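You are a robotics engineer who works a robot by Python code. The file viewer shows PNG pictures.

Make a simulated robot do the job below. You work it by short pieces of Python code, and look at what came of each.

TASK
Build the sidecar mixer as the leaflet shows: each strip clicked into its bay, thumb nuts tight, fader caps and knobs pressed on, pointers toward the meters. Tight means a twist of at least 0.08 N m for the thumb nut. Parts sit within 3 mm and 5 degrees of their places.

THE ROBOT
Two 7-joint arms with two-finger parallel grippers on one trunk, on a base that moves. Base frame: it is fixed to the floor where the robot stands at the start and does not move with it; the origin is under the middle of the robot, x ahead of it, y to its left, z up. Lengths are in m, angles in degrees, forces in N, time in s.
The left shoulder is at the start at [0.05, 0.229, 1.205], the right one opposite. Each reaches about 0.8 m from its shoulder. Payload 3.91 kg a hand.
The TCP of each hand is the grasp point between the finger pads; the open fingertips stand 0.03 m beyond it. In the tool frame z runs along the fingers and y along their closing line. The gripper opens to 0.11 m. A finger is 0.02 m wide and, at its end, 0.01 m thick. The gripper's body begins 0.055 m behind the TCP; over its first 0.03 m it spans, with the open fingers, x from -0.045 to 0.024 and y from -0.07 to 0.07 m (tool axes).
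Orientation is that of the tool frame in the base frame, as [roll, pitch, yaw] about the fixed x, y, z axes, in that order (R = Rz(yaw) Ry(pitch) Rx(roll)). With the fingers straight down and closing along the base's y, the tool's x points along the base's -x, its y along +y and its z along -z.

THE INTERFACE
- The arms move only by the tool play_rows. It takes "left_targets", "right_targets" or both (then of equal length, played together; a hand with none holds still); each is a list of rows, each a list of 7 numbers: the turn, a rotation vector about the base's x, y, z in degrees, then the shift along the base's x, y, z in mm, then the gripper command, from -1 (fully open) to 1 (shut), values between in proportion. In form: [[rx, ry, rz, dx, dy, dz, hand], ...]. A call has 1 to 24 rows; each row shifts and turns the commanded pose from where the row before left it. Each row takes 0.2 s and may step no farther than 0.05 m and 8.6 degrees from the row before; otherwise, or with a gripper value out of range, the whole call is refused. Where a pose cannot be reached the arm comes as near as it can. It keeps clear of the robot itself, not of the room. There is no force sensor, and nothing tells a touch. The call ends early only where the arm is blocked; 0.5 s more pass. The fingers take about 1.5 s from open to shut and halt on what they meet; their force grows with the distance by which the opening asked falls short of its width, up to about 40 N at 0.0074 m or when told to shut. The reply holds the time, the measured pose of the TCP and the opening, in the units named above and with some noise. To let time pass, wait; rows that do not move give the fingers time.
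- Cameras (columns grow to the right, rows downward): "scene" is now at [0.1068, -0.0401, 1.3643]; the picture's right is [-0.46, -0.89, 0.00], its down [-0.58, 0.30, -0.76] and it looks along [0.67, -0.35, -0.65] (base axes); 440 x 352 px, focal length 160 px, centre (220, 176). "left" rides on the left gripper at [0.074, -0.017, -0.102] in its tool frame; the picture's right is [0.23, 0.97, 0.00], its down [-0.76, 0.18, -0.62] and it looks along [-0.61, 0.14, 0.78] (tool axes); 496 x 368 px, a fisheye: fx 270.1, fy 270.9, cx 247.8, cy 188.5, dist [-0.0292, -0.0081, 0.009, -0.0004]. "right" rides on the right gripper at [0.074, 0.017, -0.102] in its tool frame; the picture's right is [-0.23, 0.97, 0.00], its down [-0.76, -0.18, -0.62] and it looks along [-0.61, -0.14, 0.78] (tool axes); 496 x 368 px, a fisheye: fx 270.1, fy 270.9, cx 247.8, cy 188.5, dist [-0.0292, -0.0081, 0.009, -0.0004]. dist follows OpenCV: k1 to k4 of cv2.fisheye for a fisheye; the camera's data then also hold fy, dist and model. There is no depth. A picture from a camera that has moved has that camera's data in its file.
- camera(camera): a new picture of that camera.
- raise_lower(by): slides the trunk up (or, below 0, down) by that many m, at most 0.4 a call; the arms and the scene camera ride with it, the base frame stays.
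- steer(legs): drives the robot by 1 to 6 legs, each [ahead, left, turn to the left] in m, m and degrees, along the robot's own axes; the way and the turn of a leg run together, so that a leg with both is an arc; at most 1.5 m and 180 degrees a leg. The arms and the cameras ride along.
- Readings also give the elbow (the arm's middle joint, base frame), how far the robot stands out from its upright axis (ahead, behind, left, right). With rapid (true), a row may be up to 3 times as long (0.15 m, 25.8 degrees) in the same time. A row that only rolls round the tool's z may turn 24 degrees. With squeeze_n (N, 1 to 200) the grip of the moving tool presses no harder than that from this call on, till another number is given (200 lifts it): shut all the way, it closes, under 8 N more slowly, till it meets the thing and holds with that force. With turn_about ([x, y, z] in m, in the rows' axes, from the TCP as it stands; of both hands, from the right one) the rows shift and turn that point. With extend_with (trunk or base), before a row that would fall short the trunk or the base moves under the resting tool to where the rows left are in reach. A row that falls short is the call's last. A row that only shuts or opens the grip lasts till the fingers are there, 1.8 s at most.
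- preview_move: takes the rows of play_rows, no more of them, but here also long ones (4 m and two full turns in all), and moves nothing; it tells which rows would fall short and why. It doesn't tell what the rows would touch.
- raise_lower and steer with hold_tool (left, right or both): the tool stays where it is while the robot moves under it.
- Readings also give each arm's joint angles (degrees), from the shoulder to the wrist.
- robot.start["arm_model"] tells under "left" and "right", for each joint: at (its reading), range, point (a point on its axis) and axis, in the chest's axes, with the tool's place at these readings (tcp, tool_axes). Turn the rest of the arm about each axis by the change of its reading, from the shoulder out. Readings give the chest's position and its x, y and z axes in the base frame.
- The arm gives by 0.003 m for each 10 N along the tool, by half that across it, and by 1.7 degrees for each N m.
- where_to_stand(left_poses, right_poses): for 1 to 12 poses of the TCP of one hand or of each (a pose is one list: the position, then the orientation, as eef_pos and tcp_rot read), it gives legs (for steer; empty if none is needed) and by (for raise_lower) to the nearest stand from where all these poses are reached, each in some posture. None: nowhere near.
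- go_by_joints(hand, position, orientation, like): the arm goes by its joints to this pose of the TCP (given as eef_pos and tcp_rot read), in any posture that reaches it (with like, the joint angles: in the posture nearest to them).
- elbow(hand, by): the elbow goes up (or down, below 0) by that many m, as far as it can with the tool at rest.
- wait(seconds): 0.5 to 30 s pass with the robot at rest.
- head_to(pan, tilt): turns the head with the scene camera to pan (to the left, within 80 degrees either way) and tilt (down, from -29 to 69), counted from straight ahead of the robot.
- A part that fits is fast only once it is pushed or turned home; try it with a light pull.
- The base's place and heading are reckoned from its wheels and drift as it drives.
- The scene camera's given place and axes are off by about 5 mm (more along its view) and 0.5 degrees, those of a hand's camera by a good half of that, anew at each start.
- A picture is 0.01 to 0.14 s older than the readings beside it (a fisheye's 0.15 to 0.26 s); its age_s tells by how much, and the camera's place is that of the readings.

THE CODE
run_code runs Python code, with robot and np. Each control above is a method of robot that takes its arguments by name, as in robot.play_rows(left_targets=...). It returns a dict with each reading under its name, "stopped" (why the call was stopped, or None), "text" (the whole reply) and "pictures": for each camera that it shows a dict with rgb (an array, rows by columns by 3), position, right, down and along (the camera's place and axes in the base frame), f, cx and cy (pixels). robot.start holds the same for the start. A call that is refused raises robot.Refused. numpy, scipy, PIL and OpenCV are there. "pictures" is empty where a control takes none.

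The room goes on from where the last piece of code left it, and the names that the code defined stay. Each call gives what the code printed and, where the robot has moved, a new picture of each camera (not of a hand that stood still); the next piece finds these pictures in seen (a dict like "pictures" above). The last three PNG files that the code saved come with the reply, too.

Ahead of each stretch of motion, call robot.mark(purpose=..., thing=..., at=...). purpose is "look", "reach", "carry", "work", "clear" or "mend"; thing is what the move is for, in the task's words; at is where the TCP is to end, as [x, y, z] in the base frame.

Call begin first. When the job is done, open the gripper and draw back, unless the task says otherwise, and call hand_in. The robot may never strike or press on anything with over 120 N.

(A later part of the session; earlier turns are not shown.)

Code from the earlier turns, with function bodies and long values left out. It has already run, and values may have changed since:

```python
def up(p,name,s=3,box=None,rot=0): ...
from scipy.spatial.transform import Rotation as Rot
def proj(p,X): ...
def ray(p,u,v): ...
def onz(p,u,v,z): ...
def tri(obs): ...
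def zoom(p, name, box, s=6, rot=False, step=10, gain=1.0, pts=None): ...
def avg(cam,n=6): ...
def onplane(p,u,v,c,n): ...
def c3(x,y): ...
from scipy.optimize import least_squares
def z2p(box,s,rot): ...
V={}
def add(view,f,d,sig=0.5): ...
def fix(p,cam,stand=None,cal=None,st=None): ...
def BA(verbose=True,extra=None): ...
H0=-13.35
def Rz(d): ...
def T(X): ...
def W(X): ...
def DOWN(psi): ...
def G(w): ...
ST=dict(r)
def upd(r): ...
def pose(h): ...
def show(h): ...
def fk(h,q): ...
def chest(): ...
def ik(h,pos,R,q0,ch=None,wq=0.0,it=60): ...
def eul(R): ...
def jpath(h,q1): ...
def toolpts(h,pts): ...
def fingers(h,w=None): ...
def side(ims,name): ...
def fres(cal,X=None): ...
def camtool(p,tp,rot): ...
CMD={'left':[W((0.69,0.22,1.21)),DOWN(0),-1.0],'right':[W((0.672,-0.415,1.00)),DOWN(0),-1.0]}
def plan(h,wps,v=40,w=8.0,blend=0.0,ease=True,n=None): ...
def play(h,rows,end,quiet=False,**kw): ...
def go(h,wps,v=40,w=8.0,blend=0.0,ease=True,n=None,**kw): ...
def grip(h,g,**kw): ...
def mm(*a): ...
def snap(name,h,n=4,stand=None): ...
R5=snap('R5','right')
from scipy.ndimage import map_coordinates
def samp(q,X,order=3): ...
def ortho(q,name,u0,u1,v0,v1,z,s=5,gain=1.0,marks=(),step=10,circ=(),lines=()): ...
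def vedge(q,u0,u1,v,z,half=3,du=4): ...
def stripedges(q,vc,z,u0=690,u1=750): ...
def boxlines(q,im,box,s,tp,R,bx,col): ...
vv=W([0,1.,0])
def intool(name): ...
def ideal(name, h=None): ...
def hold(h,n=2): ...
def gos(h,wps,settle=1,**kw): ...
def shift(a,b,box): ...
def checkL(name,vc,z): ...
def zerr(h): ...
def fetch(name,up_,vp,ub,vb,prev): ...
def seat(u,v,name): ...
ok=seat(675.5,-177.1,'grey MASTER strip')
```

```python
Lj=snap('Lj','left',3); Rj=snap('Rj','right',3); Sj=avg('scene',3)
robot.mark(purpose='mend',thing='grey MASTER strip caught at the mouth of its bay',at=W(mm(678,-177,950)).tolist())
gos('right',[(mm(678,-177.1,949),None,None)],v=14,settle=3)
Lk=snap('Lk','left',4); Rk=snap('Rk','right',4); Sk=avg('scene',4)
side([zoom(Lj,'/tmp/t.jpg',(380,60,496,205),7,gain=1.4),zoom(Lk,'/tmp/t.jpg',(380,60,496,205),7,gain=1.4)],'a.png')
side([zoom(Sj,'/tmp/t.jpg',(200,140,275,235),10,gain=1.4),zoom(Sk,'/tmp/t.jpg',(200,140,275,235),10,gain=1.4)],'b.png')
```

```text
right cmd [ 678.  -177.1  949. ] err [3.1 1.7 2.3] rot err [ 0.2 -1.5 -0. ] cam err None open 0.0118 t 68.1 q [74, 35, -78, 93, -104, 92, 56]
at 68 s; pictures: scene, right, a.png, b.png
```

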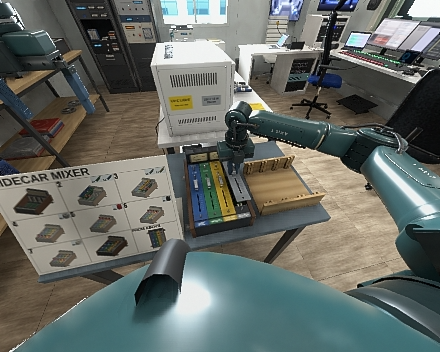

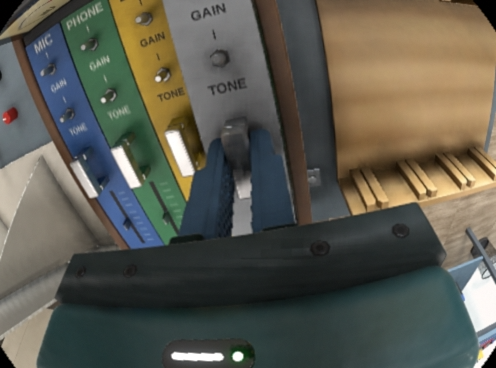

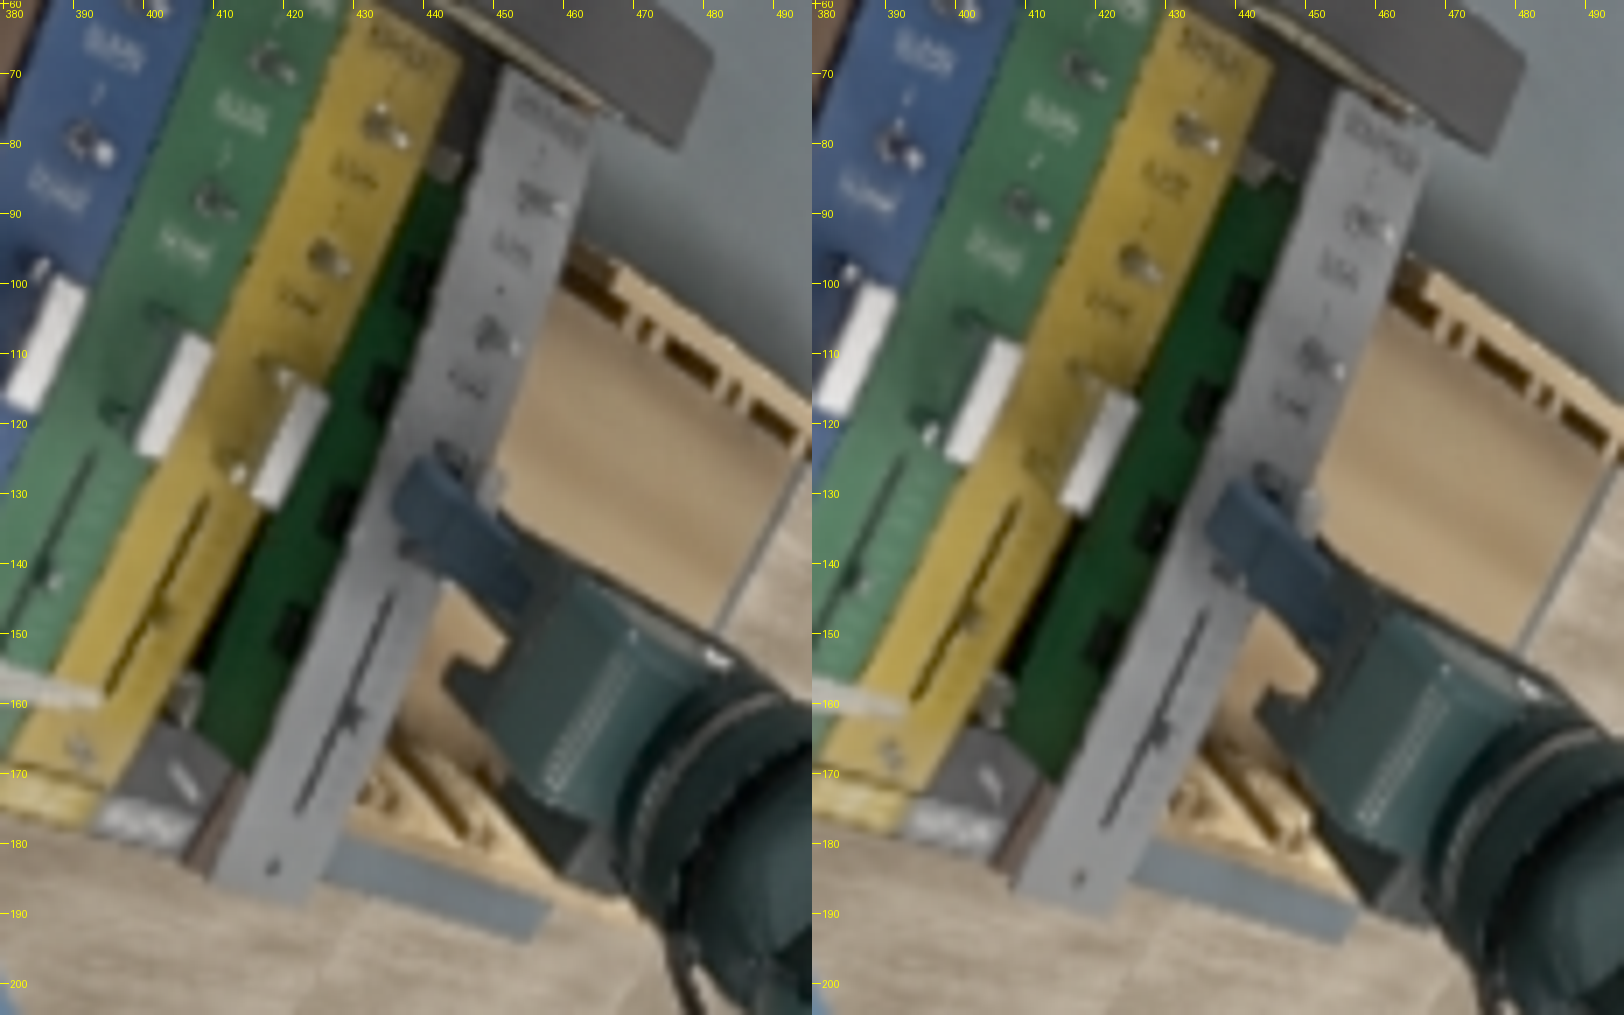

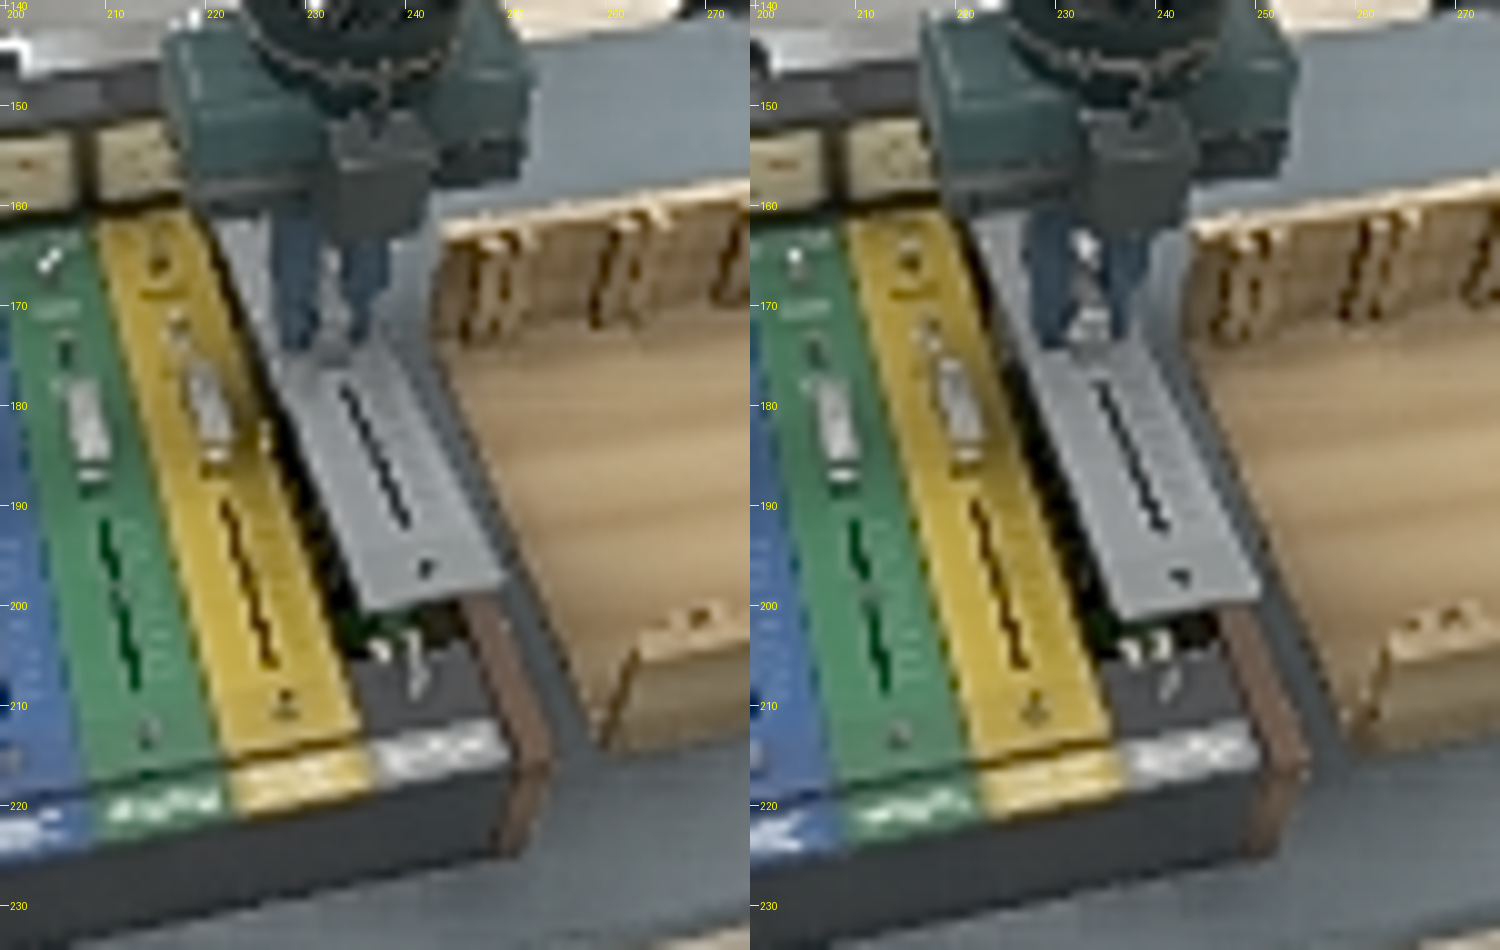

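```python
fl=z2p((380,60,496,205),7,False); fs=z2p((200,140,275,235),10,False)
for tag,Lx,Sx,dx,dxs,P in (('jam',Lj,Sj,0,0,dict(RL=((505,63),None),RR=((598,114),None),FL=((211,882),(366,613)),FR=((303,908),(505,580)),H=((272,867),(428,568)),SF=((298,812),(408,528)),SR=((392,594),(344,386)))),
   ('now',Lk,Sk,812,750,dict(RL=((1336,88),None),RR=((1425,145),None),FL=((1014,895),(1120,621)),FR=((1110,921),(1260,592)),H=((1078,878),(1180,577)),SF=((1103,828),(1164,532)),SR=((1206,607),(1100,383))))):
    print(tag)
    for k,(a,b) in P.items():
        v=-177+{'L':22.6,'R':-22.6}.get(k[-1] if k[0] in 'RF' else '',0)
        a=fl(a[0]-dx,a[1]); o=(T(onplane(fix(Lx,'left'),*a,W(mm(0,v,0)),vv))*1e3).round(1)
        if b: X,e=tri([(fix(Lx,'left'),*a),(fix(Sx,'scene'),*fs(b[0]-dxs,b[1]))]); print(k,o,(T(X)*1e3).round(1),e)
        else: print(k,o)
side([zoom(V['Rb'][0],'/tmp/t.jpg',(150,0,310,240),5,gain=1.5),zoom(Rk,'/tmp/t.jpg',(150,0,310,240),5,gain=1.5)],'a.png')
```

```text
jam
RL [ 809.6 -154.4  891.8]
RR [ 813.8 -199.6  890.3]
FL [ 554.7 -154.4  934.4] [ 552.7 -154.8  931.7] [[-0.9, -0.1], [0.4, -0.5]]
FR [ 553.4 -199.6  932.6] [ 553.6 -198.9  932.9] [[-0.1, -0.0], [0.0, -0.1]]
H [ 563.8 -177.   932. ] [ 563.6 -177.1  931.7] [[-0.1, -0.0], [0.0, -0.1]]
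SF [ 582.5 -177.   929.3] [ 582.1 -176.7  928.7] [[-0.3, -0.0], [0.1, -0.2]]
SR [ 653.8 -177.   918.4] [ 653.7 -175.6  918.9] [[-0.3, -0.0], [0.1, -0.2]]
now
RL [ 807.5 -154.4  899.9]
RR [ 809.5 -199.6  897.9]
FL [ 551.3 -154.4  931.9] [ 550.4 -154.5  930.6] [[-0.4, -0.0], [0.2, -0.3]]
FR [ 551.1 -199.6  931.6] [ 550.9 -199.3  931.3] [[-0.2, -0.0], [0.1, -0.1]]
H [ 561.7 -177.   930.1] [ 561.7 -176.7  930.2] [[-0.1, -0.0], [0.0, -0.0]]
SF [ 579.2 -177.   927.9] [ 579.7 -176.7  928.8] [[0.2, 0.0], [-0.1, 0.1]]
SR [ 653.3 -177.   919.1] [ 653.4 -176.8  919.4] [[0.0, 0.0], [-0.0, 0.0]]
at 68 s; pictures: a.png
```

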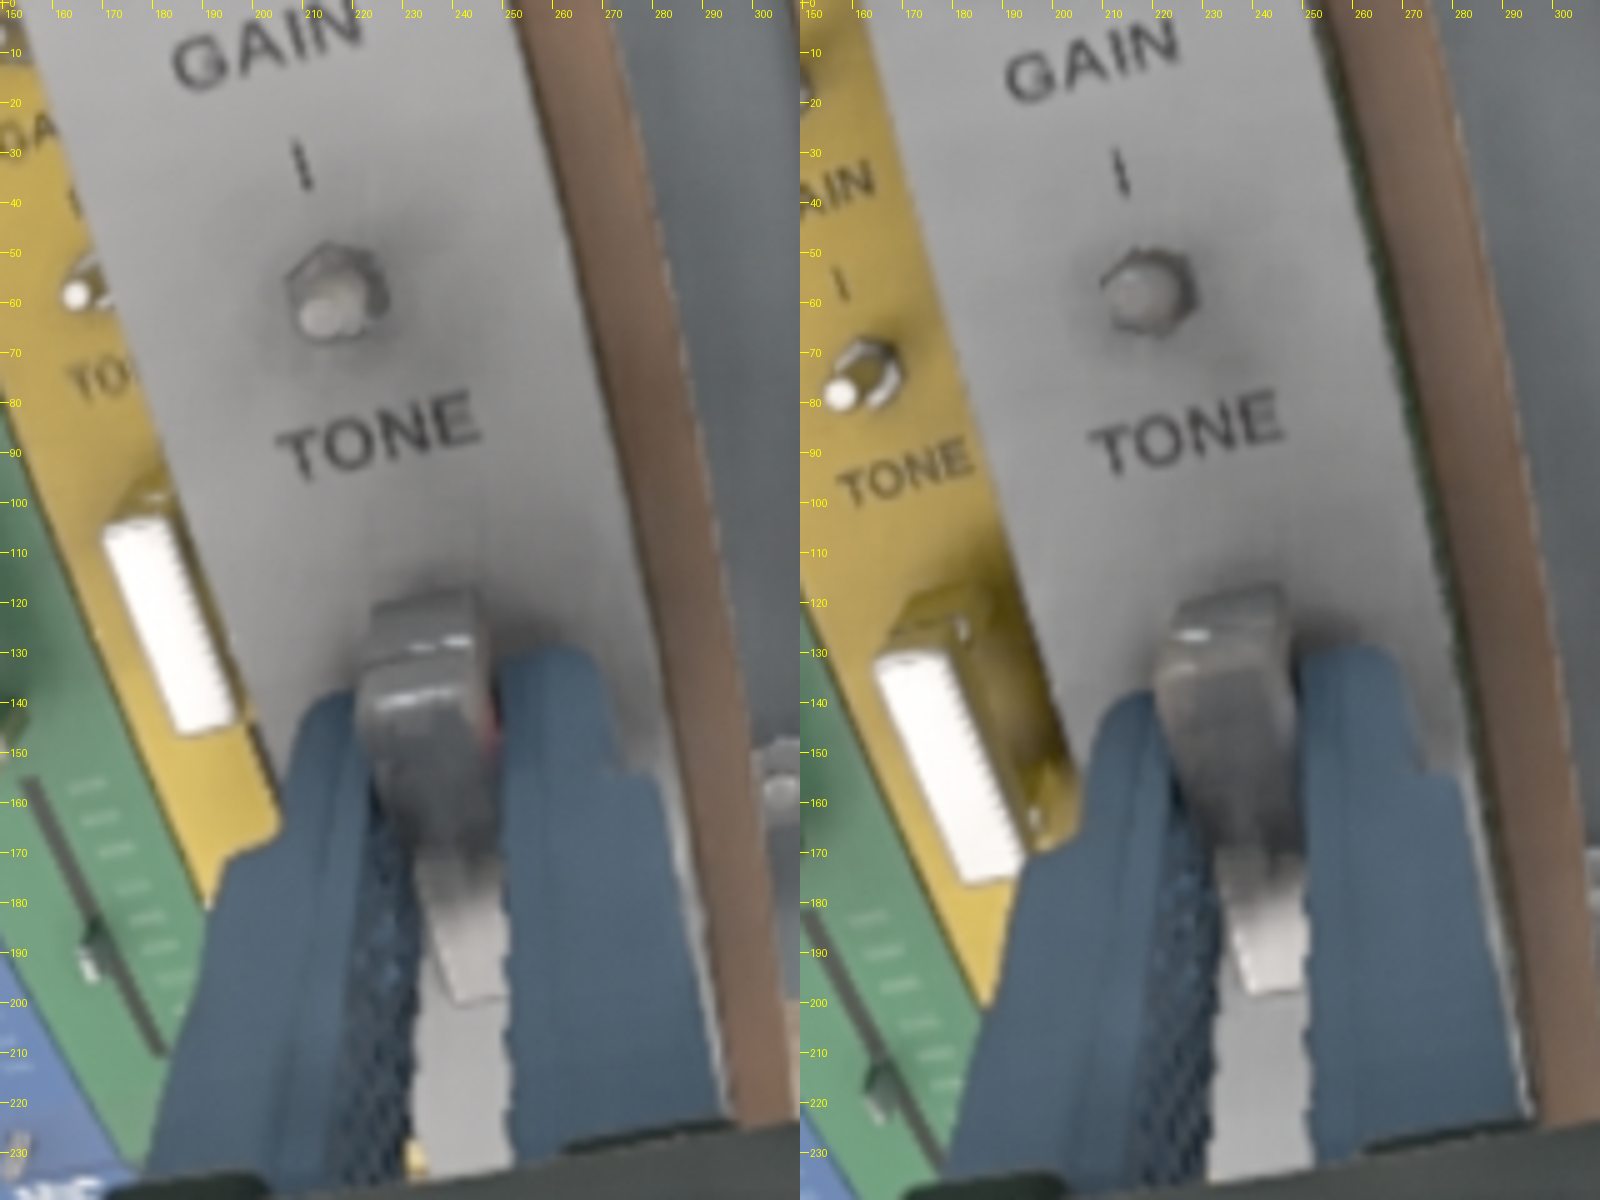

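```python
from scipy.ndimage import gaussian_filter
from scipy.optimize import minimize
def gray(q,s=0.8): return gaussian_filter(np.asarray(q['rgb'],float).mean(2),s)
def sg(q,g,X):
    uv=proj(q,X); return map_coordinates(g,[uv[...,1],uv[...,0]],order=1,mode='nearest')
qa=intool('Rb'); qb=intool('Rk')
ga=gray(qa)-gray(qa,5); gb=gray(qb)-gray(qb,5)
xs,ys=np.meshgrid(np.arange(22,80,.5),np.arange(-26,26,.5)); Xp=np.stack([xs.ravel(),ys.ravel(),np.full(xs.size,33.)],1)/1e3
Xp=Xp[proj(qa,Xp)[:,1]>3]
keep=(np.hypot(Xp[:,0]-.0535,Xp[:,1])>.009)&(np.abs(Xp[:,1])<.016); Xp=Xp[keep]
ref=sg(qa,ga,Xp)
piv=np.array([0,0,.012])
def tf(x,X): return Rot.from_rotvec(np.radians([0,x[0],x[4]])).apply(X-piv)+piv+np.array([x[1],x[3],x[2]])/1e3
def cost(x): return -np.corrcoef(ref,sg(qb,gb,tf(x,Xp)))[0,1]
for p0 in (-10,-8,-6):
    s=minimize(cost,[p0,0,0,0,0],method='Powell'); print(s.x.round(2),s.fun)
print('strip centre in tool',tf(s.x,np.array([-0.0007,0,.033]))*1e3)
hb=z2p((150,0,310,240),5,False)
for a,b in (((398,1007),(1250-800,996)),((372,606),(1177-800,596)),((474,588),(1283-800,581))):
    z=0.008 if a[1]>900 else 0.033
    X=onplane(qa,*hb(*a),np.array([0,0,z]),np.array([0,0,1.])); print(proj(qb,tf(s.x,X)).round(1),np.round(hb(*b),1))
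```

```text
[-6.68  1.02  2.52 -0.21  0.37] -0.971271888785121
[-6.66  1.01  2.54 -0.22  0.37] -0.9712660572058559
[-6.69  1.02  2.52 -0.22  0.37] -0.9712720705768771
strip centre in tool [-2.12054194 -0.22781311 35.29308419]
[227.8 197.9] [239.5 198.7]
[225.  119.9] [224.9 118.7]
[244.8 116.6] [246.1 115.7]
at 68 s; pictures: none, as the robot has not moved
```

```python
def tiltv(deg,R): return Rot.from_rotvec(np.radians(deg)*W([0,1.,0]))*R
gos('right',[(mm(674.2,-177.1,952),tiltv(-7.4,DOWN(-0.1)),None)],v=2,w=2,settle=3,ease=False)
Lk=snap('Lk','left',4); Rk2=snap('Rk2','right',4); Sk=avg('scene',4)
im=checkL('Lk',-177,918); im.save('a.png')
print('strip in hand',shift(Rk,Rk2,(190,5,255,105)))
```

```text
right cmd [ 674.2 -177.1  952. ] err [0.3 0.1 0. ] rot err [ 0.2 -0.3  0.1] cam err None open 0.0118 t 69.6 q [73, 38, -79, 100, -110, 89, 60]
strip in hand (array([0.48, 1.15], dtype=float32), 0.901)
at 70 s; pictures: scene, right, a.png
```

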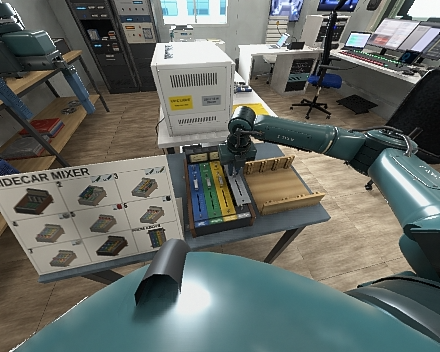

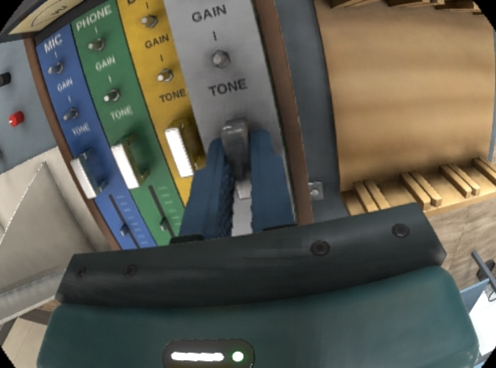

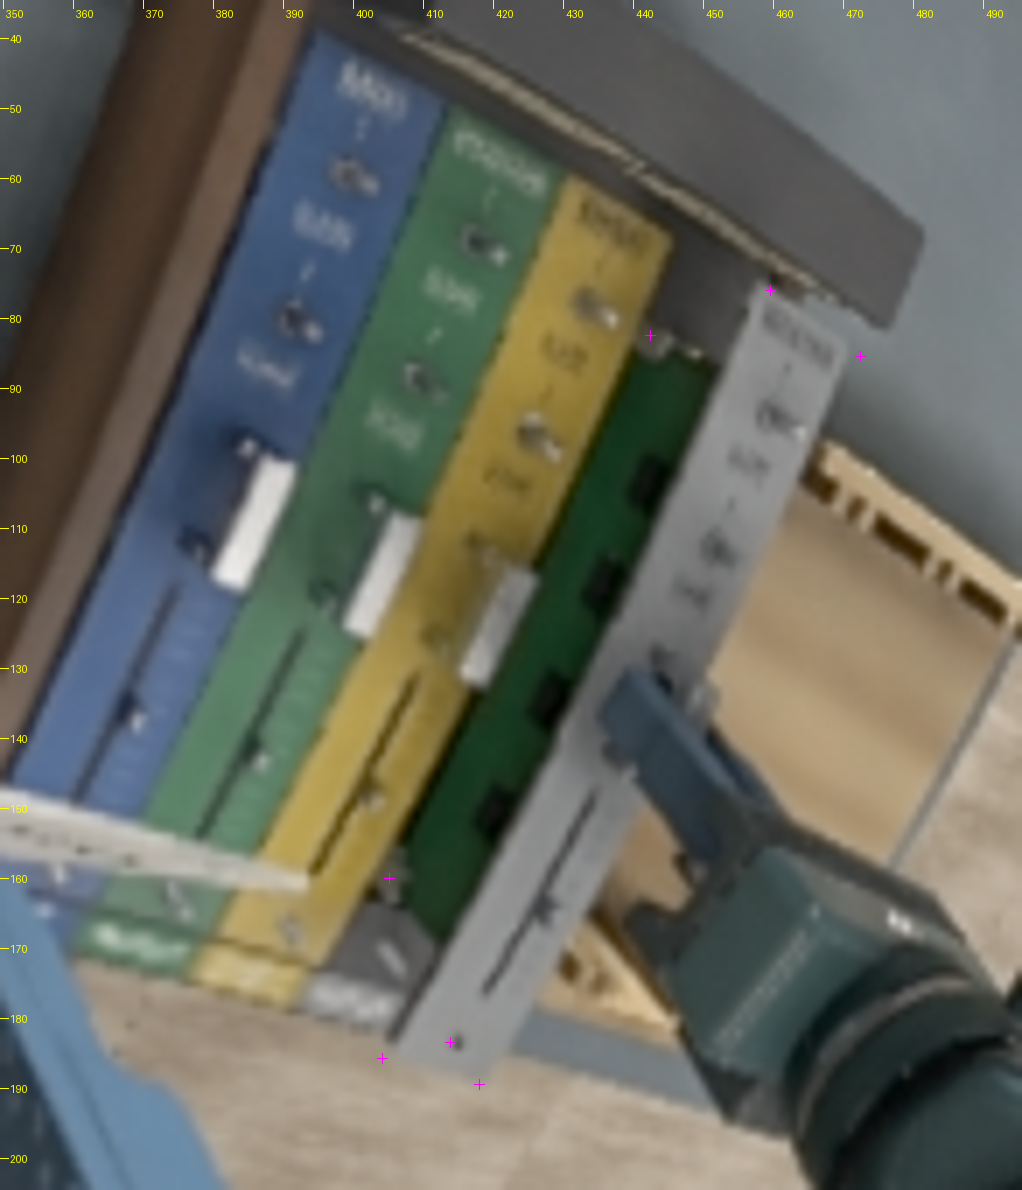

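```python
fl2=z2p((350,35,496,205),7,False); q=fix(Lk,'left')
for k,a,v in (('RL',(757,283),-154.4),('RR',(849,345),-199.6),('FL',(392,1058),-154.4),('FR',(487,1086),-199.6),('H',(457,1043),-177),('SF',(486,994),-177),('SR',(597,790),-177)):
    print(k,(T(onplane(q,*fl2(*a),W(mm(0,v,0)),vv))*1e3).round(1))
robot.mark(purpose='carry',thing='grey MASTER strip',at=W(mm(673.6,-177,905)).tolist())
Rt=tiltv(-8.9,DOWN(-0.1))
for z in (943,930,917):
    gos('right',[(mm(673.6,-177.1,z),Rt,None)],v=7,w=2,settle=0,ease=False)
    if zerr('right')>2.8: print('resistance'); break
Lk=snap('Lk','left',4); checkL('Lk',-177,T(CMD['right'][0])[2]*1e3-34).save('a.png')
```

```text
RL [ 805.2 -154.4  911.8]
RR [ 806.4 -199.6  911.9]
FL [ 547.5 -154.4  921.6]
FR [ 546.6 -199.6  921.4]
H [ 558.  -177.   920.7]
SF [ 576.6 -177.   920.4]
SR [ 649.7 -177.   918.2]
right cmd [ 673.6 -177.1  943. ] err [-1.2  0.6  0.2] rot err [ 0.1 -0.1  0.1] cam err None open 0.0118 t 70.4 q [72, 38, -80, 101, -112, 88, 62]
right cmd [ 673.6 -177.1  930. ] err [-0.7  0.9 -2.1] rot err [-0.1 -0.1  0.3] cam err None open 0.0117 t 71.0 q [71, 38, -80, 101, -113, 86, 61]
right cmd [ 673.6 -177.1  917. ] err [-0.1  0.7 -0.4] rot err [0.1 0.  0.3] cam err None open 0.0117 t 72.0 q [70, 38, -81, 99, -114, 85, 61]
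at 72 s; pictures: scene, right, a.png
```

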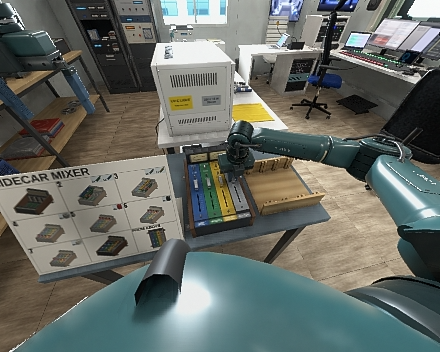

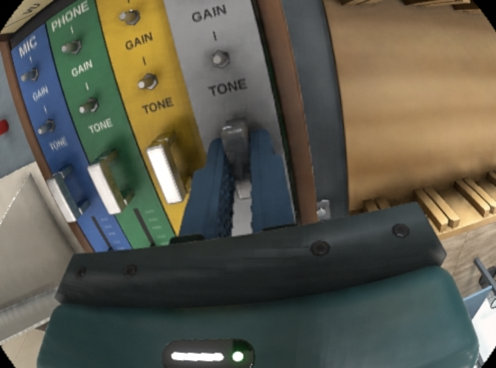

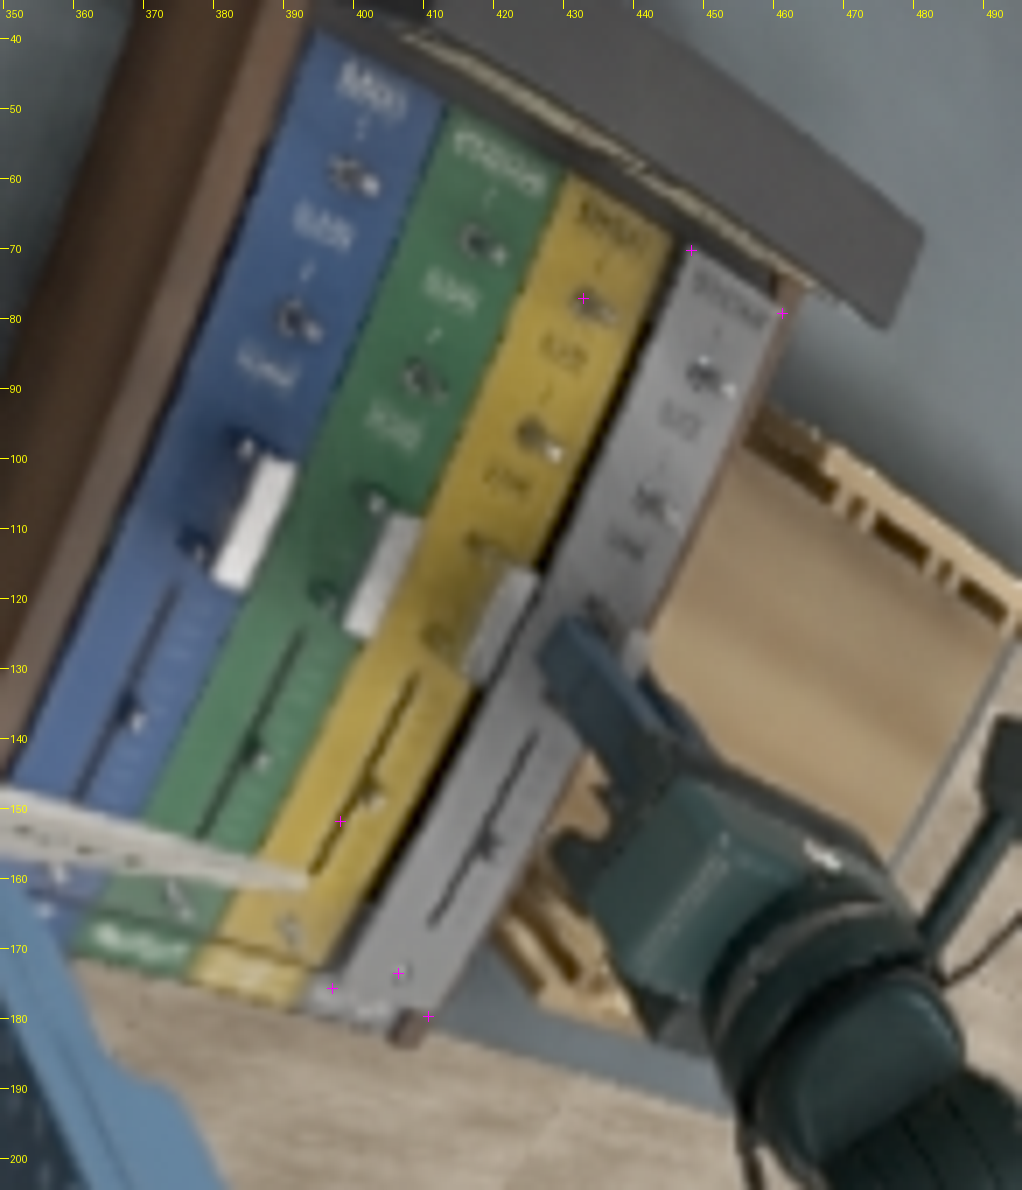

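```python
robot.mark(purpose='work',thing='click grey MASTER strip into its bay',at=W(mm(673.6,-177,905)).tolist())
gos('right',[(mm(673.6,-177.1,903),None,None)],v=5,settle=0,ease=False)
if zerr('right')<6:
    gos('right',[(mm(673.6,-177.1,895),None,None)],v=5,settle=2,ease=False)
    a=snap('Rp','right'); z=T(pose('right')[0])[2]*1e3
    gos('right',[(mm(673.6,-177.1,908.5),None,None)],v=8,settle=3,ease=False)
    b=snap('Rq','right'); print('pull',z,shift(a,b,(385,30,470,145)),shift(a,b,(0,60,90,150)))
Lk=snap('Lk','left',4); checkL('Lk',-177,872).save('a.png')
ortho(ideal('Rq'),'b.png',620,810,-220,0,872,5,gain=1.4)
```

```text
right cmd [ 673.6 -177.1  903. ] err [ 0.  -0.6  3.6] rot err [ 0.2 -0.5  0.3] cam err None open 0.0117 t 72.8 q [69, 38, -81, 99, -116, 83, 61]
right cmd [ 673.6 -177.1  895. ] err [ 0.  -0.6 11.6] rot err [ 0.2 -0.5  0.3] cam err None open 0.0117 t 73.7 q [68, 38, -82, 99, -116, 82, 61]
right cmd [ 673.6 -177.1  908.5] err [ 0.1 -0.5 -1.9] rot err [ 0.2 -0.5  0.3] cam err None open 0.0117 t 74.8 q [69, 38, -82, 99, -116, 83, 61]
pull 906.5999999999999 (array([10.33, -1.19], dtype=float32), 0.715) (array([-0.1 ,  0.05], dtype=float32), 0.994)
at 75 s; pictures: scene, right, a.png, b.png
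```

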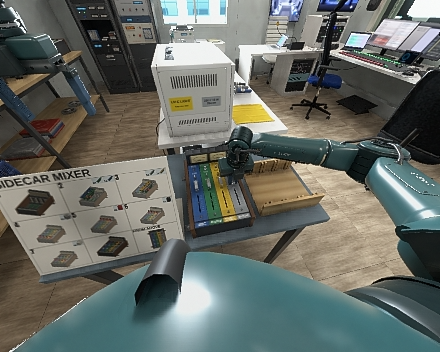

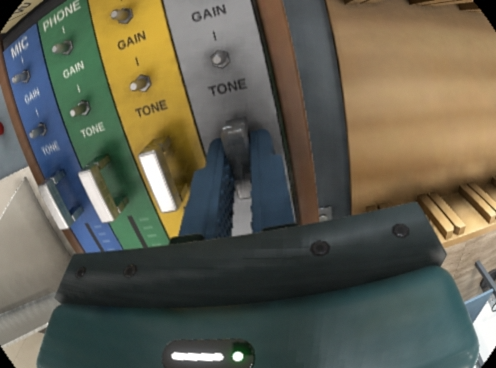

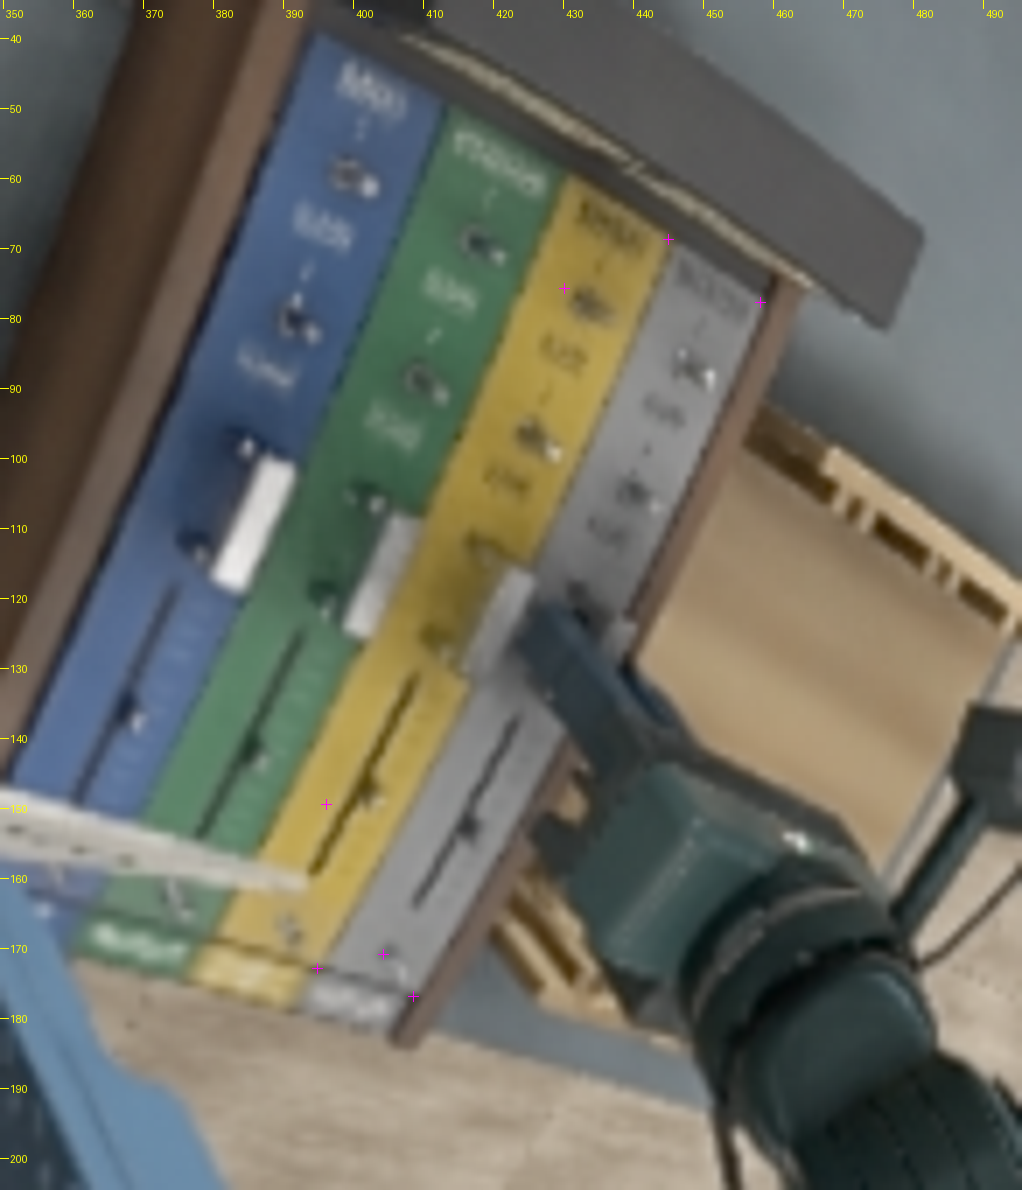

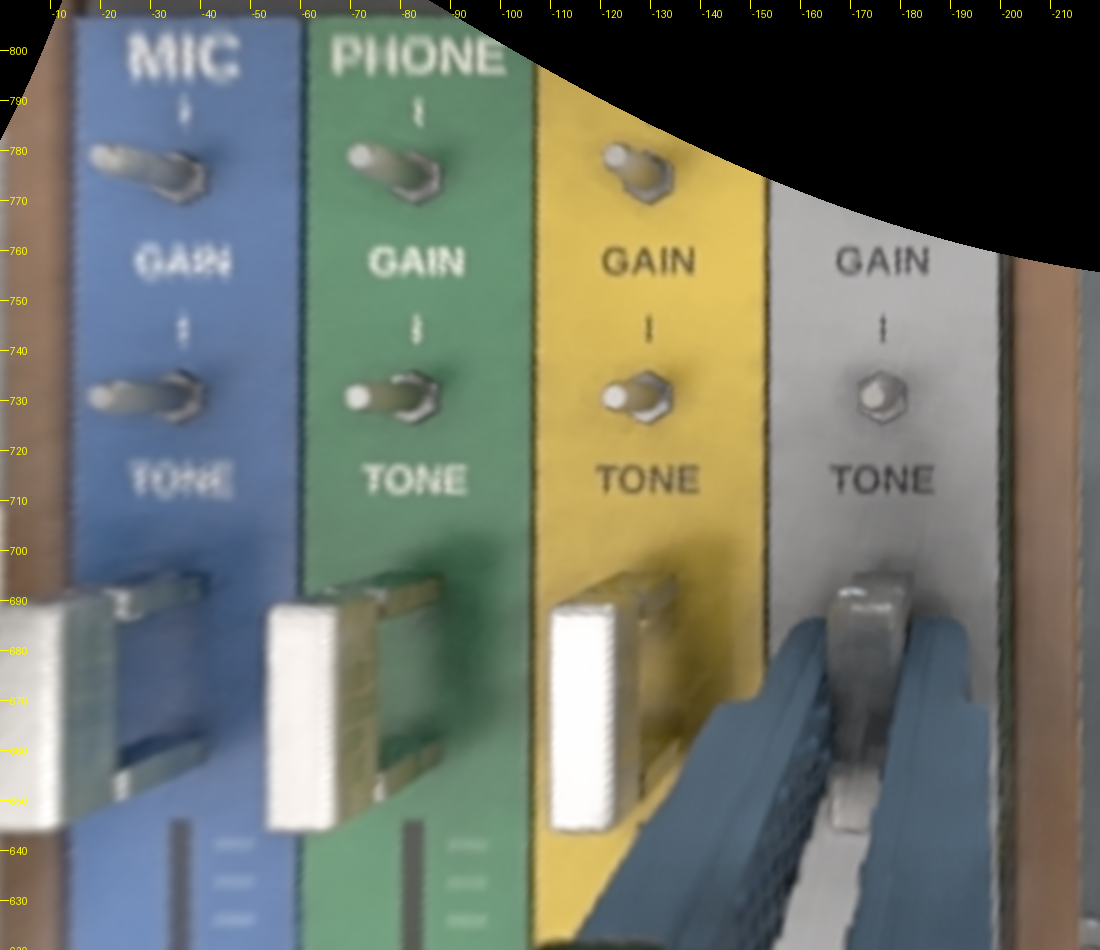

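```python
robot.mark(purpose='clear',thing='grey MASTER strip',at=W(mm(620,-270,1020)).tolist())
go('right',[(mm(673.6,-177.1,906),None,G(0.034))],n=2,ease=False)
go('right',[(mm(670,-177.1,945),None,None),(mm(620,-270,1020),DOWN(0),None)],v=[20,35],blend=0.6)
# obstacle points (bench frame)
ss,vs_=np.meshgrid(np.linspace(0,1,31),np.linspace(0.026,0.451,44))
LEAF=np.stack([0.510+ss.ravel()*0.146,vs_.ravel(),0.797+ss.ravel()*0.267],1)
gus=[]
for v in (0.093,0.385):
    for a in np.linspace(0,1,20): gus.append([0.697+a*(0.60-0.697),v,0.797+a*0.165])
LEAF=np.vstack([LEAF,gus])
uu,vv_=np.meshgrid(np.linspace(0.811,0.847,4),np.linspace(-0.2,-0.015,20)); BRIDGE=np.stack([uu.ravel(),vv_.ravel(),np.full(uu.size,0.928)],1)
def segd(a,b,P):
    d=b-a; t=np.clip((P-a)@d/(d@d),0,1); return np.linalg.norm(P-(a+t[:,None]*d),axis=1).min()
def armclear(P):
    P=T(P); return min(segd(P[1],P[3],LEAF)-0.05,segd(P[3],P[5],LEAF)-0.042,segd(P[5],P[6],LEAF)-0.045)
def stance(u,v,hd,z):
    return W([u,v,z]),Rz(H0+hd).as_matrix()
def swivels(h,pos,R,ch):
    """analytic-ish: list of (elbow z, q, P) over the self motion, by IK from several seeds"""
    out=[]
    for q1 in range(40,171,15):
        for q3 in (-130,-90,-50):
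            for q7 in (-90,90):
                q,e,P=ik(h,pos,R,[q1,50,q3,70,-60,70,q7],ch,it=40)
                if e<1e-3: out.append((q,P))
    return out
PICK=dict(n1=(749,390),n2=(760,284),n3=(732,225),n4=(917,-108),r1=(900,90),r2=(760,129),r3=(927,-158),k1=(950,287),k2=(857,339),k3=(883,261),k4=(822,130),c1=(824,409),c2=(808,319),c3=(915,204),c4=(911,144))
PLACE=dict(s1=(556,-39),s4=(556,-177),f1=(610,-39),t1=(730,-39),g1=(774,-39),g4=(774,-177))
def evalst(u,v,hd,z,sw=60):
    c,A=stance(u,v,hd,z); S=T(c+A@np.array([0.05,0.229,0])); o={}
    for k,(a,b) in {**PICK,**PLACE}.items():
        for zz in ((0.826,0.98) if k in PICK else (0.904,0.98)):
            Wp=np.array([a/1e3,b/1e3,zz+0.19]); d=Wp-S; L=np.linalg.norm(d); n=d/L
            if L>0.605: o[k]=(L,-1); continue
            x=(L*L+0.3106**2-0.3005**2)/(2*L); rr=np.sqrt(max(0.3106**2-x*x,0))
            out=np.cross([0,0,1],n); out/=np.linalg.norm(out); upv=np.cross(n,out)
            E=S+n*x+rr*(np.cos(np.radians(sw))*out+np.sin(np.radians(sw))*upv)
            cl=min(segd(S,E,LEAF)-0.05,segd(E,Wp,LEAF)-0.042)
            if k not in o or cl<o[k][1]: o[k]=(L,cl)
    return S,o
for st in [(0.26,0.12,-60,1.205),(0.26,0.12,-60,1.27),(0.27,0.10,-60,1.25),(0.28,0.07,-50,1.25),(0.25,0.13,-70,1.25)]:
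    for sw in (30,60):
        S,o=evalst(*st,sw); print(st,sw,S.round(3),' '.join('%s %.0f/%.0f'%(k,a*1e3,b*1e3) for k,(a,b) in o.items()))
```

```text
right cmd [ 673.6 -177.1  906. ] err [-1.6  1.   0.5] rot err [ 0.1 -0.1 -0.2] cam err None open 0.0346 t 75.4 q [68, 38, -82, 99, -116, 83, 62]
right cmd [ 620. -270. 1020.] err [-1.2  0.4 -0.4] rot err [ 0.2  0.1 -0.1] cam err None open 0.0344 t 77.4 q [77, 55, -73, 110, -95, 98, 54]
(0.26, 0.12, -60, 1.205) 30 [0.483 0.191 1.205] n1 382/-12 n2 348/16 n3 314/13 n4 560/68 r1 469/87 r2 341/58 r3 595/48 k1 513/77 k2 444/57 k3 448/87 k4 393/94 c1 446/28 c2 397/37 c3 471/85 c4 470/86 s1 266/52 s4 391/117 f1 285/29 t1 355/59 g1 387/92 g4 482/110
(0.26, 0.12, -60, 1.205) 60 [0.483 0.191 1.205] n1 382/24 n2 348/49 n3 314/34 n4 560/93 r1 469/121 r2 341/65 r3 595/64 k1 513/113 k2 444/108 k3 448/129 k4 393/114 c1 446/76 c2 397/81 c3 471/122 c4 470/121 s1 266/78 s4 391/162 f1 285/43 t1 355/61 g1 387/95 g4 482/146
(0.26, 0.12, -60, 1.27) 30 [0.483 0.191 1.27 ] n1 418/-5 n2 387/23 n3 357/18 n4 585/94 r1 498/121 r2 381/60 r3 619/-1000 k1 540/104 k2 475/70 k3 479/100 k4 428/102 c1 478/40 c2 432/47 c3 501/116 c4 500/119 s1 299/57 s4 415/130 f1 316/33 t1 381/60 g1 410/94 g4 501/138
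(0.26, 0.12, -60, 1.27) 60 [0.483 0.191 1.27 ] n1 418/29 n2 387/53 n3 357/37 n4 585/114 r1 498/157 r2 381/66 r3 619/-1000 k1 540/143 k2 475/115 k3 479/143 k4 428/117 c1 478/83 c2 432/86 c3 501/156 c4 500/157 s1 299/79 s4 415/170 f1 316/43 t1 381/61 g1 410/96 g4 501/160
(0.27, 0.1, -60, 1.25) 30 [0.493 0.171 1.25 ] n1 410/-9 n2 372/17 n3 339/12 n4 559/98 r1 476/114 r2 357/59 r3 593/79 k1 526/98 k2 464/65 k3 463/95 k4 406/101 c1 470/35 c2 419/42 c3 483/109 c4 480/112 s1 269/56 s4 387/132 f1 287/32 t1 353/60 g1 384/94 g4 474/142
(0.27, 0.1, -60, 1.25) 60 [0.493 0.171 1.25 ] n1 410/26 n2 372/51 n3 339/35 n4 559/123 r1 476/148 r2 357/67 r3 593/95 k1 526/137 k2 464/113 k3 463/142 k4 406/118 c1 470/80 c2 419/84 c3 483/148 c4 480/148 s1 269/79 s4 387/172 f1 287/43 t1 353/61 g1 384/96 g4 474/166
(0.28, 0.07, -50, 1.25) 30 [0.488 0.179 1.25 ] n1 409/-8 n2 374/19 n3 342/14 n4 567/94 r1 482/113 r2 363/59 r3 601/68 k1 529/97 k2 466/65 k3 467/95 k4 411/100 c1 470/35 c2 421/42 c3 488/108 c4 485/111 s1 277/56 s4 395/130 f1 295/32 t1 361/60 g1 392/94 g4 483/140
(0.28, 0.07, -50, 1.25) 60 [0.488 0.179 1.25 ] n1 409/27 n2 374/51 n3 342/36 n4 567/118 r1 482/147 r2 363/66 r3 601/81 k1 529/135 k2 466/113 k3 467/141 k4 411/117 c1 470/80 c2 421/84 c3 488/147 c4 485/147 s1 277/79 s4 395/170 f1 295/43 t1 361/61 g1 392/96 g4 483/162
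(0.25, 0.13, -70, 1.25) 30 [0.482 0.161 1.25 ] n1 422/-10 n2 383/14 n3 348/8 n4 562/95 r1 484/111 r2 365/54 r3 595/74 k1 538/93 k2 476/60 k3 475/89 k4 414/94 c1 483/32 c2 431/38 c3 494/106 c4 489/109 s1 264/55 s4 380/132 f1 284/32 t1 355/60 g1 387/93 g4 473/141
(0.25, 0.13, -70, 1.25) 60 [0.482 0.161 1.25 ] n1 422/24 n2 383/48 n3 348/33 n4 562/120 r1 484/148 r2 365/65 r3 595/90 k1 538/132 k2 476/108 k3 475/136 k4 414/114 c1 483/76 c2 431/80 c3 494/146 c4 489/147 s1 264/79 s4 380/173 f1 284/43 t1 355/61 g1 387/96 g4 473/165
at 77 s; pictures: scene, right
```

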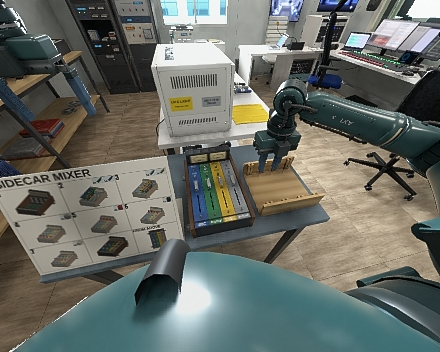

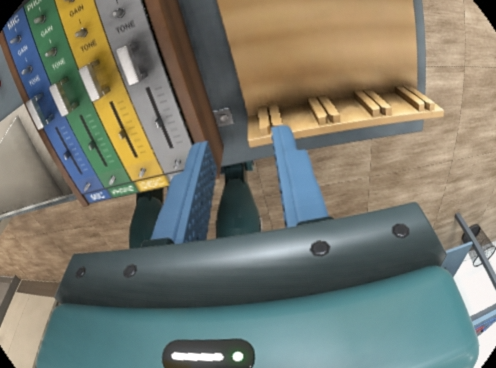

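```python
def elbow_at(S,Wp,sw):
    d=Wp-S; L=np.linalg.norm(d); n=d/L
    x=(L*L+0.3106**2-0.3005**2)/(2*L); rr=np.sqrt(max(0.3106**2-x*x,0))
    out=np.cross([0,0,1],n); out/=np.linalg.norm(out); upv=np.cross(n,out)
    return S+n*x+rr*(np.cos(np.radians(sw))*out+np.sin(np.radians(sw))*upv)
def swivel(P):
    S,E,Wp=P[1],P[3],P[5]; n=(Wp-S)/np.linalg.norm(Wp-S); out=np.cross([0,0,1],n); out/=np.linalg.norm(out); upv=np.cross(n,out)
    return np.degrees(np.arctan2((E-S)@upv,(E-S)@out))
def iksw(pos,R,sw,ch,q0=(120,50,-100,90,-70,70,0)):
    c,A=ch; S=c+A@np.array([0.05,0.229,0]); E=elbow_at(S,pos-0.19*R.apply([0,0,1]),sw)
    def f(q):
        p,M,P,Ax=fk('left',q); return np.r_[A@p+c-pos,0.3*Rot.from_matrix(R.as_matrix()@(A@M).T).as_rotvec(),0.05*(A@P[3]+c-E),1e-6*(q-np.array(q0))]
    s=least_squares(f,q0); p,M,P,Ax=fk('left',s.x); return s.x,P@A.T+c
ch=stance(0.27,0.10,-60,1.23)
for k,(a,b) in {**PICK,**PLACE}.items():
    z=826 if k in PICK else 904
    print(k,*[iksw(W(mm(a,b,zz)),DOWN(-30),sw,ch)[0].round().astype(int) for zz,sw in ((z,55),(z+90,55),(z,35))])
c,A=chest(); print('swivel now',swivel(fk('left',ST['left_joint angles'])[2]))
poses=[[*W(mm(a,b,z)),180,0,H0-30] for a,b,z in [(749,390,826),(927,-158,826),(950,287,826),(824,409,826),(556,-39,904),(556,-177,904),(774,-177,904)]]
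print(robot.where_to_stand(left_poses=poses)['text'])
print(ST['robot x, y, heading'],T(ST['chest position']))
```

```text
n1 [ 260   55 -142  269  -80  -29  167] [ 238   47 -121  259  -69  -35  161] [ 274   44 -139  269  -95  -44  168]
n2 [ 252   70 -135  260  -97  -28  202] [ 224   59 -104  250  -81  -32  191] [ 275   59 -143  260 -105  -43  197]
n3 [ 242   79 -127  252   66   28   50] [  31  124  -90  134 -107   32   50] [ 278   66 -149  252   64   43   38]
n4 [  92   43 -149   59  -49   44   28] [ 111   44 -160   70  -48   49   30] [  83   50 -125   59  -71   53   34]
r1 [ 118   70 -176   88  -69   33   29] [ 150   63 -201   97  -62   38   26] [  96   83 -140   88  -87   47   34]
r2 [ -36  105  -26  119 -117   30   76] [ -7 118 -46 129 -99  32  64] [  59   96 -110  119 -117   46   63]
r3 [  85   34 -145   41  -43   52   22] [ 102   38 -153   56  -43   55   27] [  78   39 -122   41  -64   58   27]
k1 [ 34  96 -93  72 -56  39 -11] [ 21 110 -76  82 -53  44 -11] [  99  103 -141   72  -77   50   -5]
k2 [  61  111 -122   92  -73   32   -3] [  42  123 -100  101  -65   37   -7] [  87  120 -131   92  -90   46    1]
k3 [ 35 102 -95  92 -73  32   9] [ 24 116 -80 101 -65  37   5] [  86  108 -130   92  -90   46   13]
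k4 [-37 105 -23 107 -95  29  53] [ -9 117 -43 117 -81  33  43] [  49   94  -96  107 -103   45   48]
c1 [ 262   64 -142  285  -61  -36  152] [  52  130 -113   99  -64   38  -19] [ 277   55 -139  285  -81  -47  158]
c2 [ 253   71 -134  271  -76  -30  179] [  42  127 -102  113  -77   34    6] [ 275   60 -140  271  -92  -44  181]
c3 [-16  99 -42  86 -67  34  11] [  3 112 -57  95 -61  39   8] [  86   98 -130   86  -85   47   16]
c4 [ 131   76 -189   87  -68   33   21] [-16 113 -37  96 -61  39  18] [ 16  90 -59  87 -87  47  25]
s1 [ 117   20 -157  138 -119   34  147] [ 138   24 -155  145  -89   34  124] [ 107   36 -145  138 -116   51  134]
s4 [ 115   10 -149  111  -77   33  111] [ 129   14 -145  116  -62   40  100] [ 104   23 -134  111  -90   50  113]
f1 [ 121   30 -163  134 -112   33  128] [ 142   32 -164  140  -83   35  106] [ 111   47 -148  134 -111   50  117]
t1 [ 127   45 -172  119  -88   32   83] [ 148   41 -179  124  -68   38   69] [-61 119  25 119 -97  49  82]
g1 [ 128   47 -174  112  -78   33   69] [ 148   44 -181  117  -62   40   57] [-60 117  24 112 -91  50  71]
g4 [ 112   31 -157   88  -57   41   59] [ 127   31 -160   93  -50   48   56] [ 103   43 -136   88  -77   54   67]
swivel now 2.8897284128957623
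legs: [[0.075, 0.075, 0.0], [0.0, 0.0, -60.0]]
by: -0.3
[0.1779, -0.0673, -13.1] [ 0.18775496 -0.026771    1.206     ]
at 77 s; pictures: scene
```

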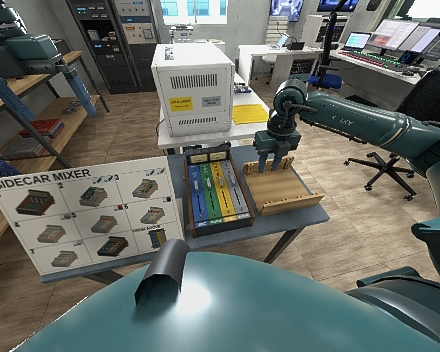

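```python
for u in (860,900,930,960,990,1020):
    r=robot.where_to_stand(left_poses=[[*W(mm(u,200,950)),180,0,H0]],right_poses=[[*W(mm(u,-256,950)),180,0,H0]]); print(u,r['text'].replace('\n',' '))
for u in (900,960,1020,1080,1140):
    r=robot.where_to_stand(left_poses=[[*W(mm(u,100,950)),180,0,H0]]); print('left',u,r['text'].replace('\n',' '))
Rpk=snap('Rpk','right',3)
print(T(Rpk['position']))
```

```text
860 legs: [[0.15, 0.0, 0.0]] by: -0.1
900 legs: [[0.15, 0.0, 0.0]] by: -0.1
930 legs: [[0.15, 0.0, 0.0]] by: -0.1
960 legs: [[0.15, 0.0, 0.0]] by: -0.1
990 legs: None by: None
1020 legs: None by: None
left 900 legs: [[0.075, 0.0, 0.0], [0.0, 0.0, -30.0]] by: -0.1
left 960 legs: [[0.075, 0.0, 0.0], [0.0, 0.0, -60.0]] by: -0.1
left 1020 legs: [[0.075, 0.0, 0.0], [0.0, 0.0, -60.0]] by: -0.1
left 1080 legs: [[1.125, 0.45, 0.0], [0.0, 0.0, 60.0]] by: 0.0
left 1140 legs: [[1.125, 0.45, 0.0], [0.0, 0.0, 60.0]] by: 0.0
[ 0.69307029 -0.28558806  1.1232    ]
at 77 s; pictures: scene
```

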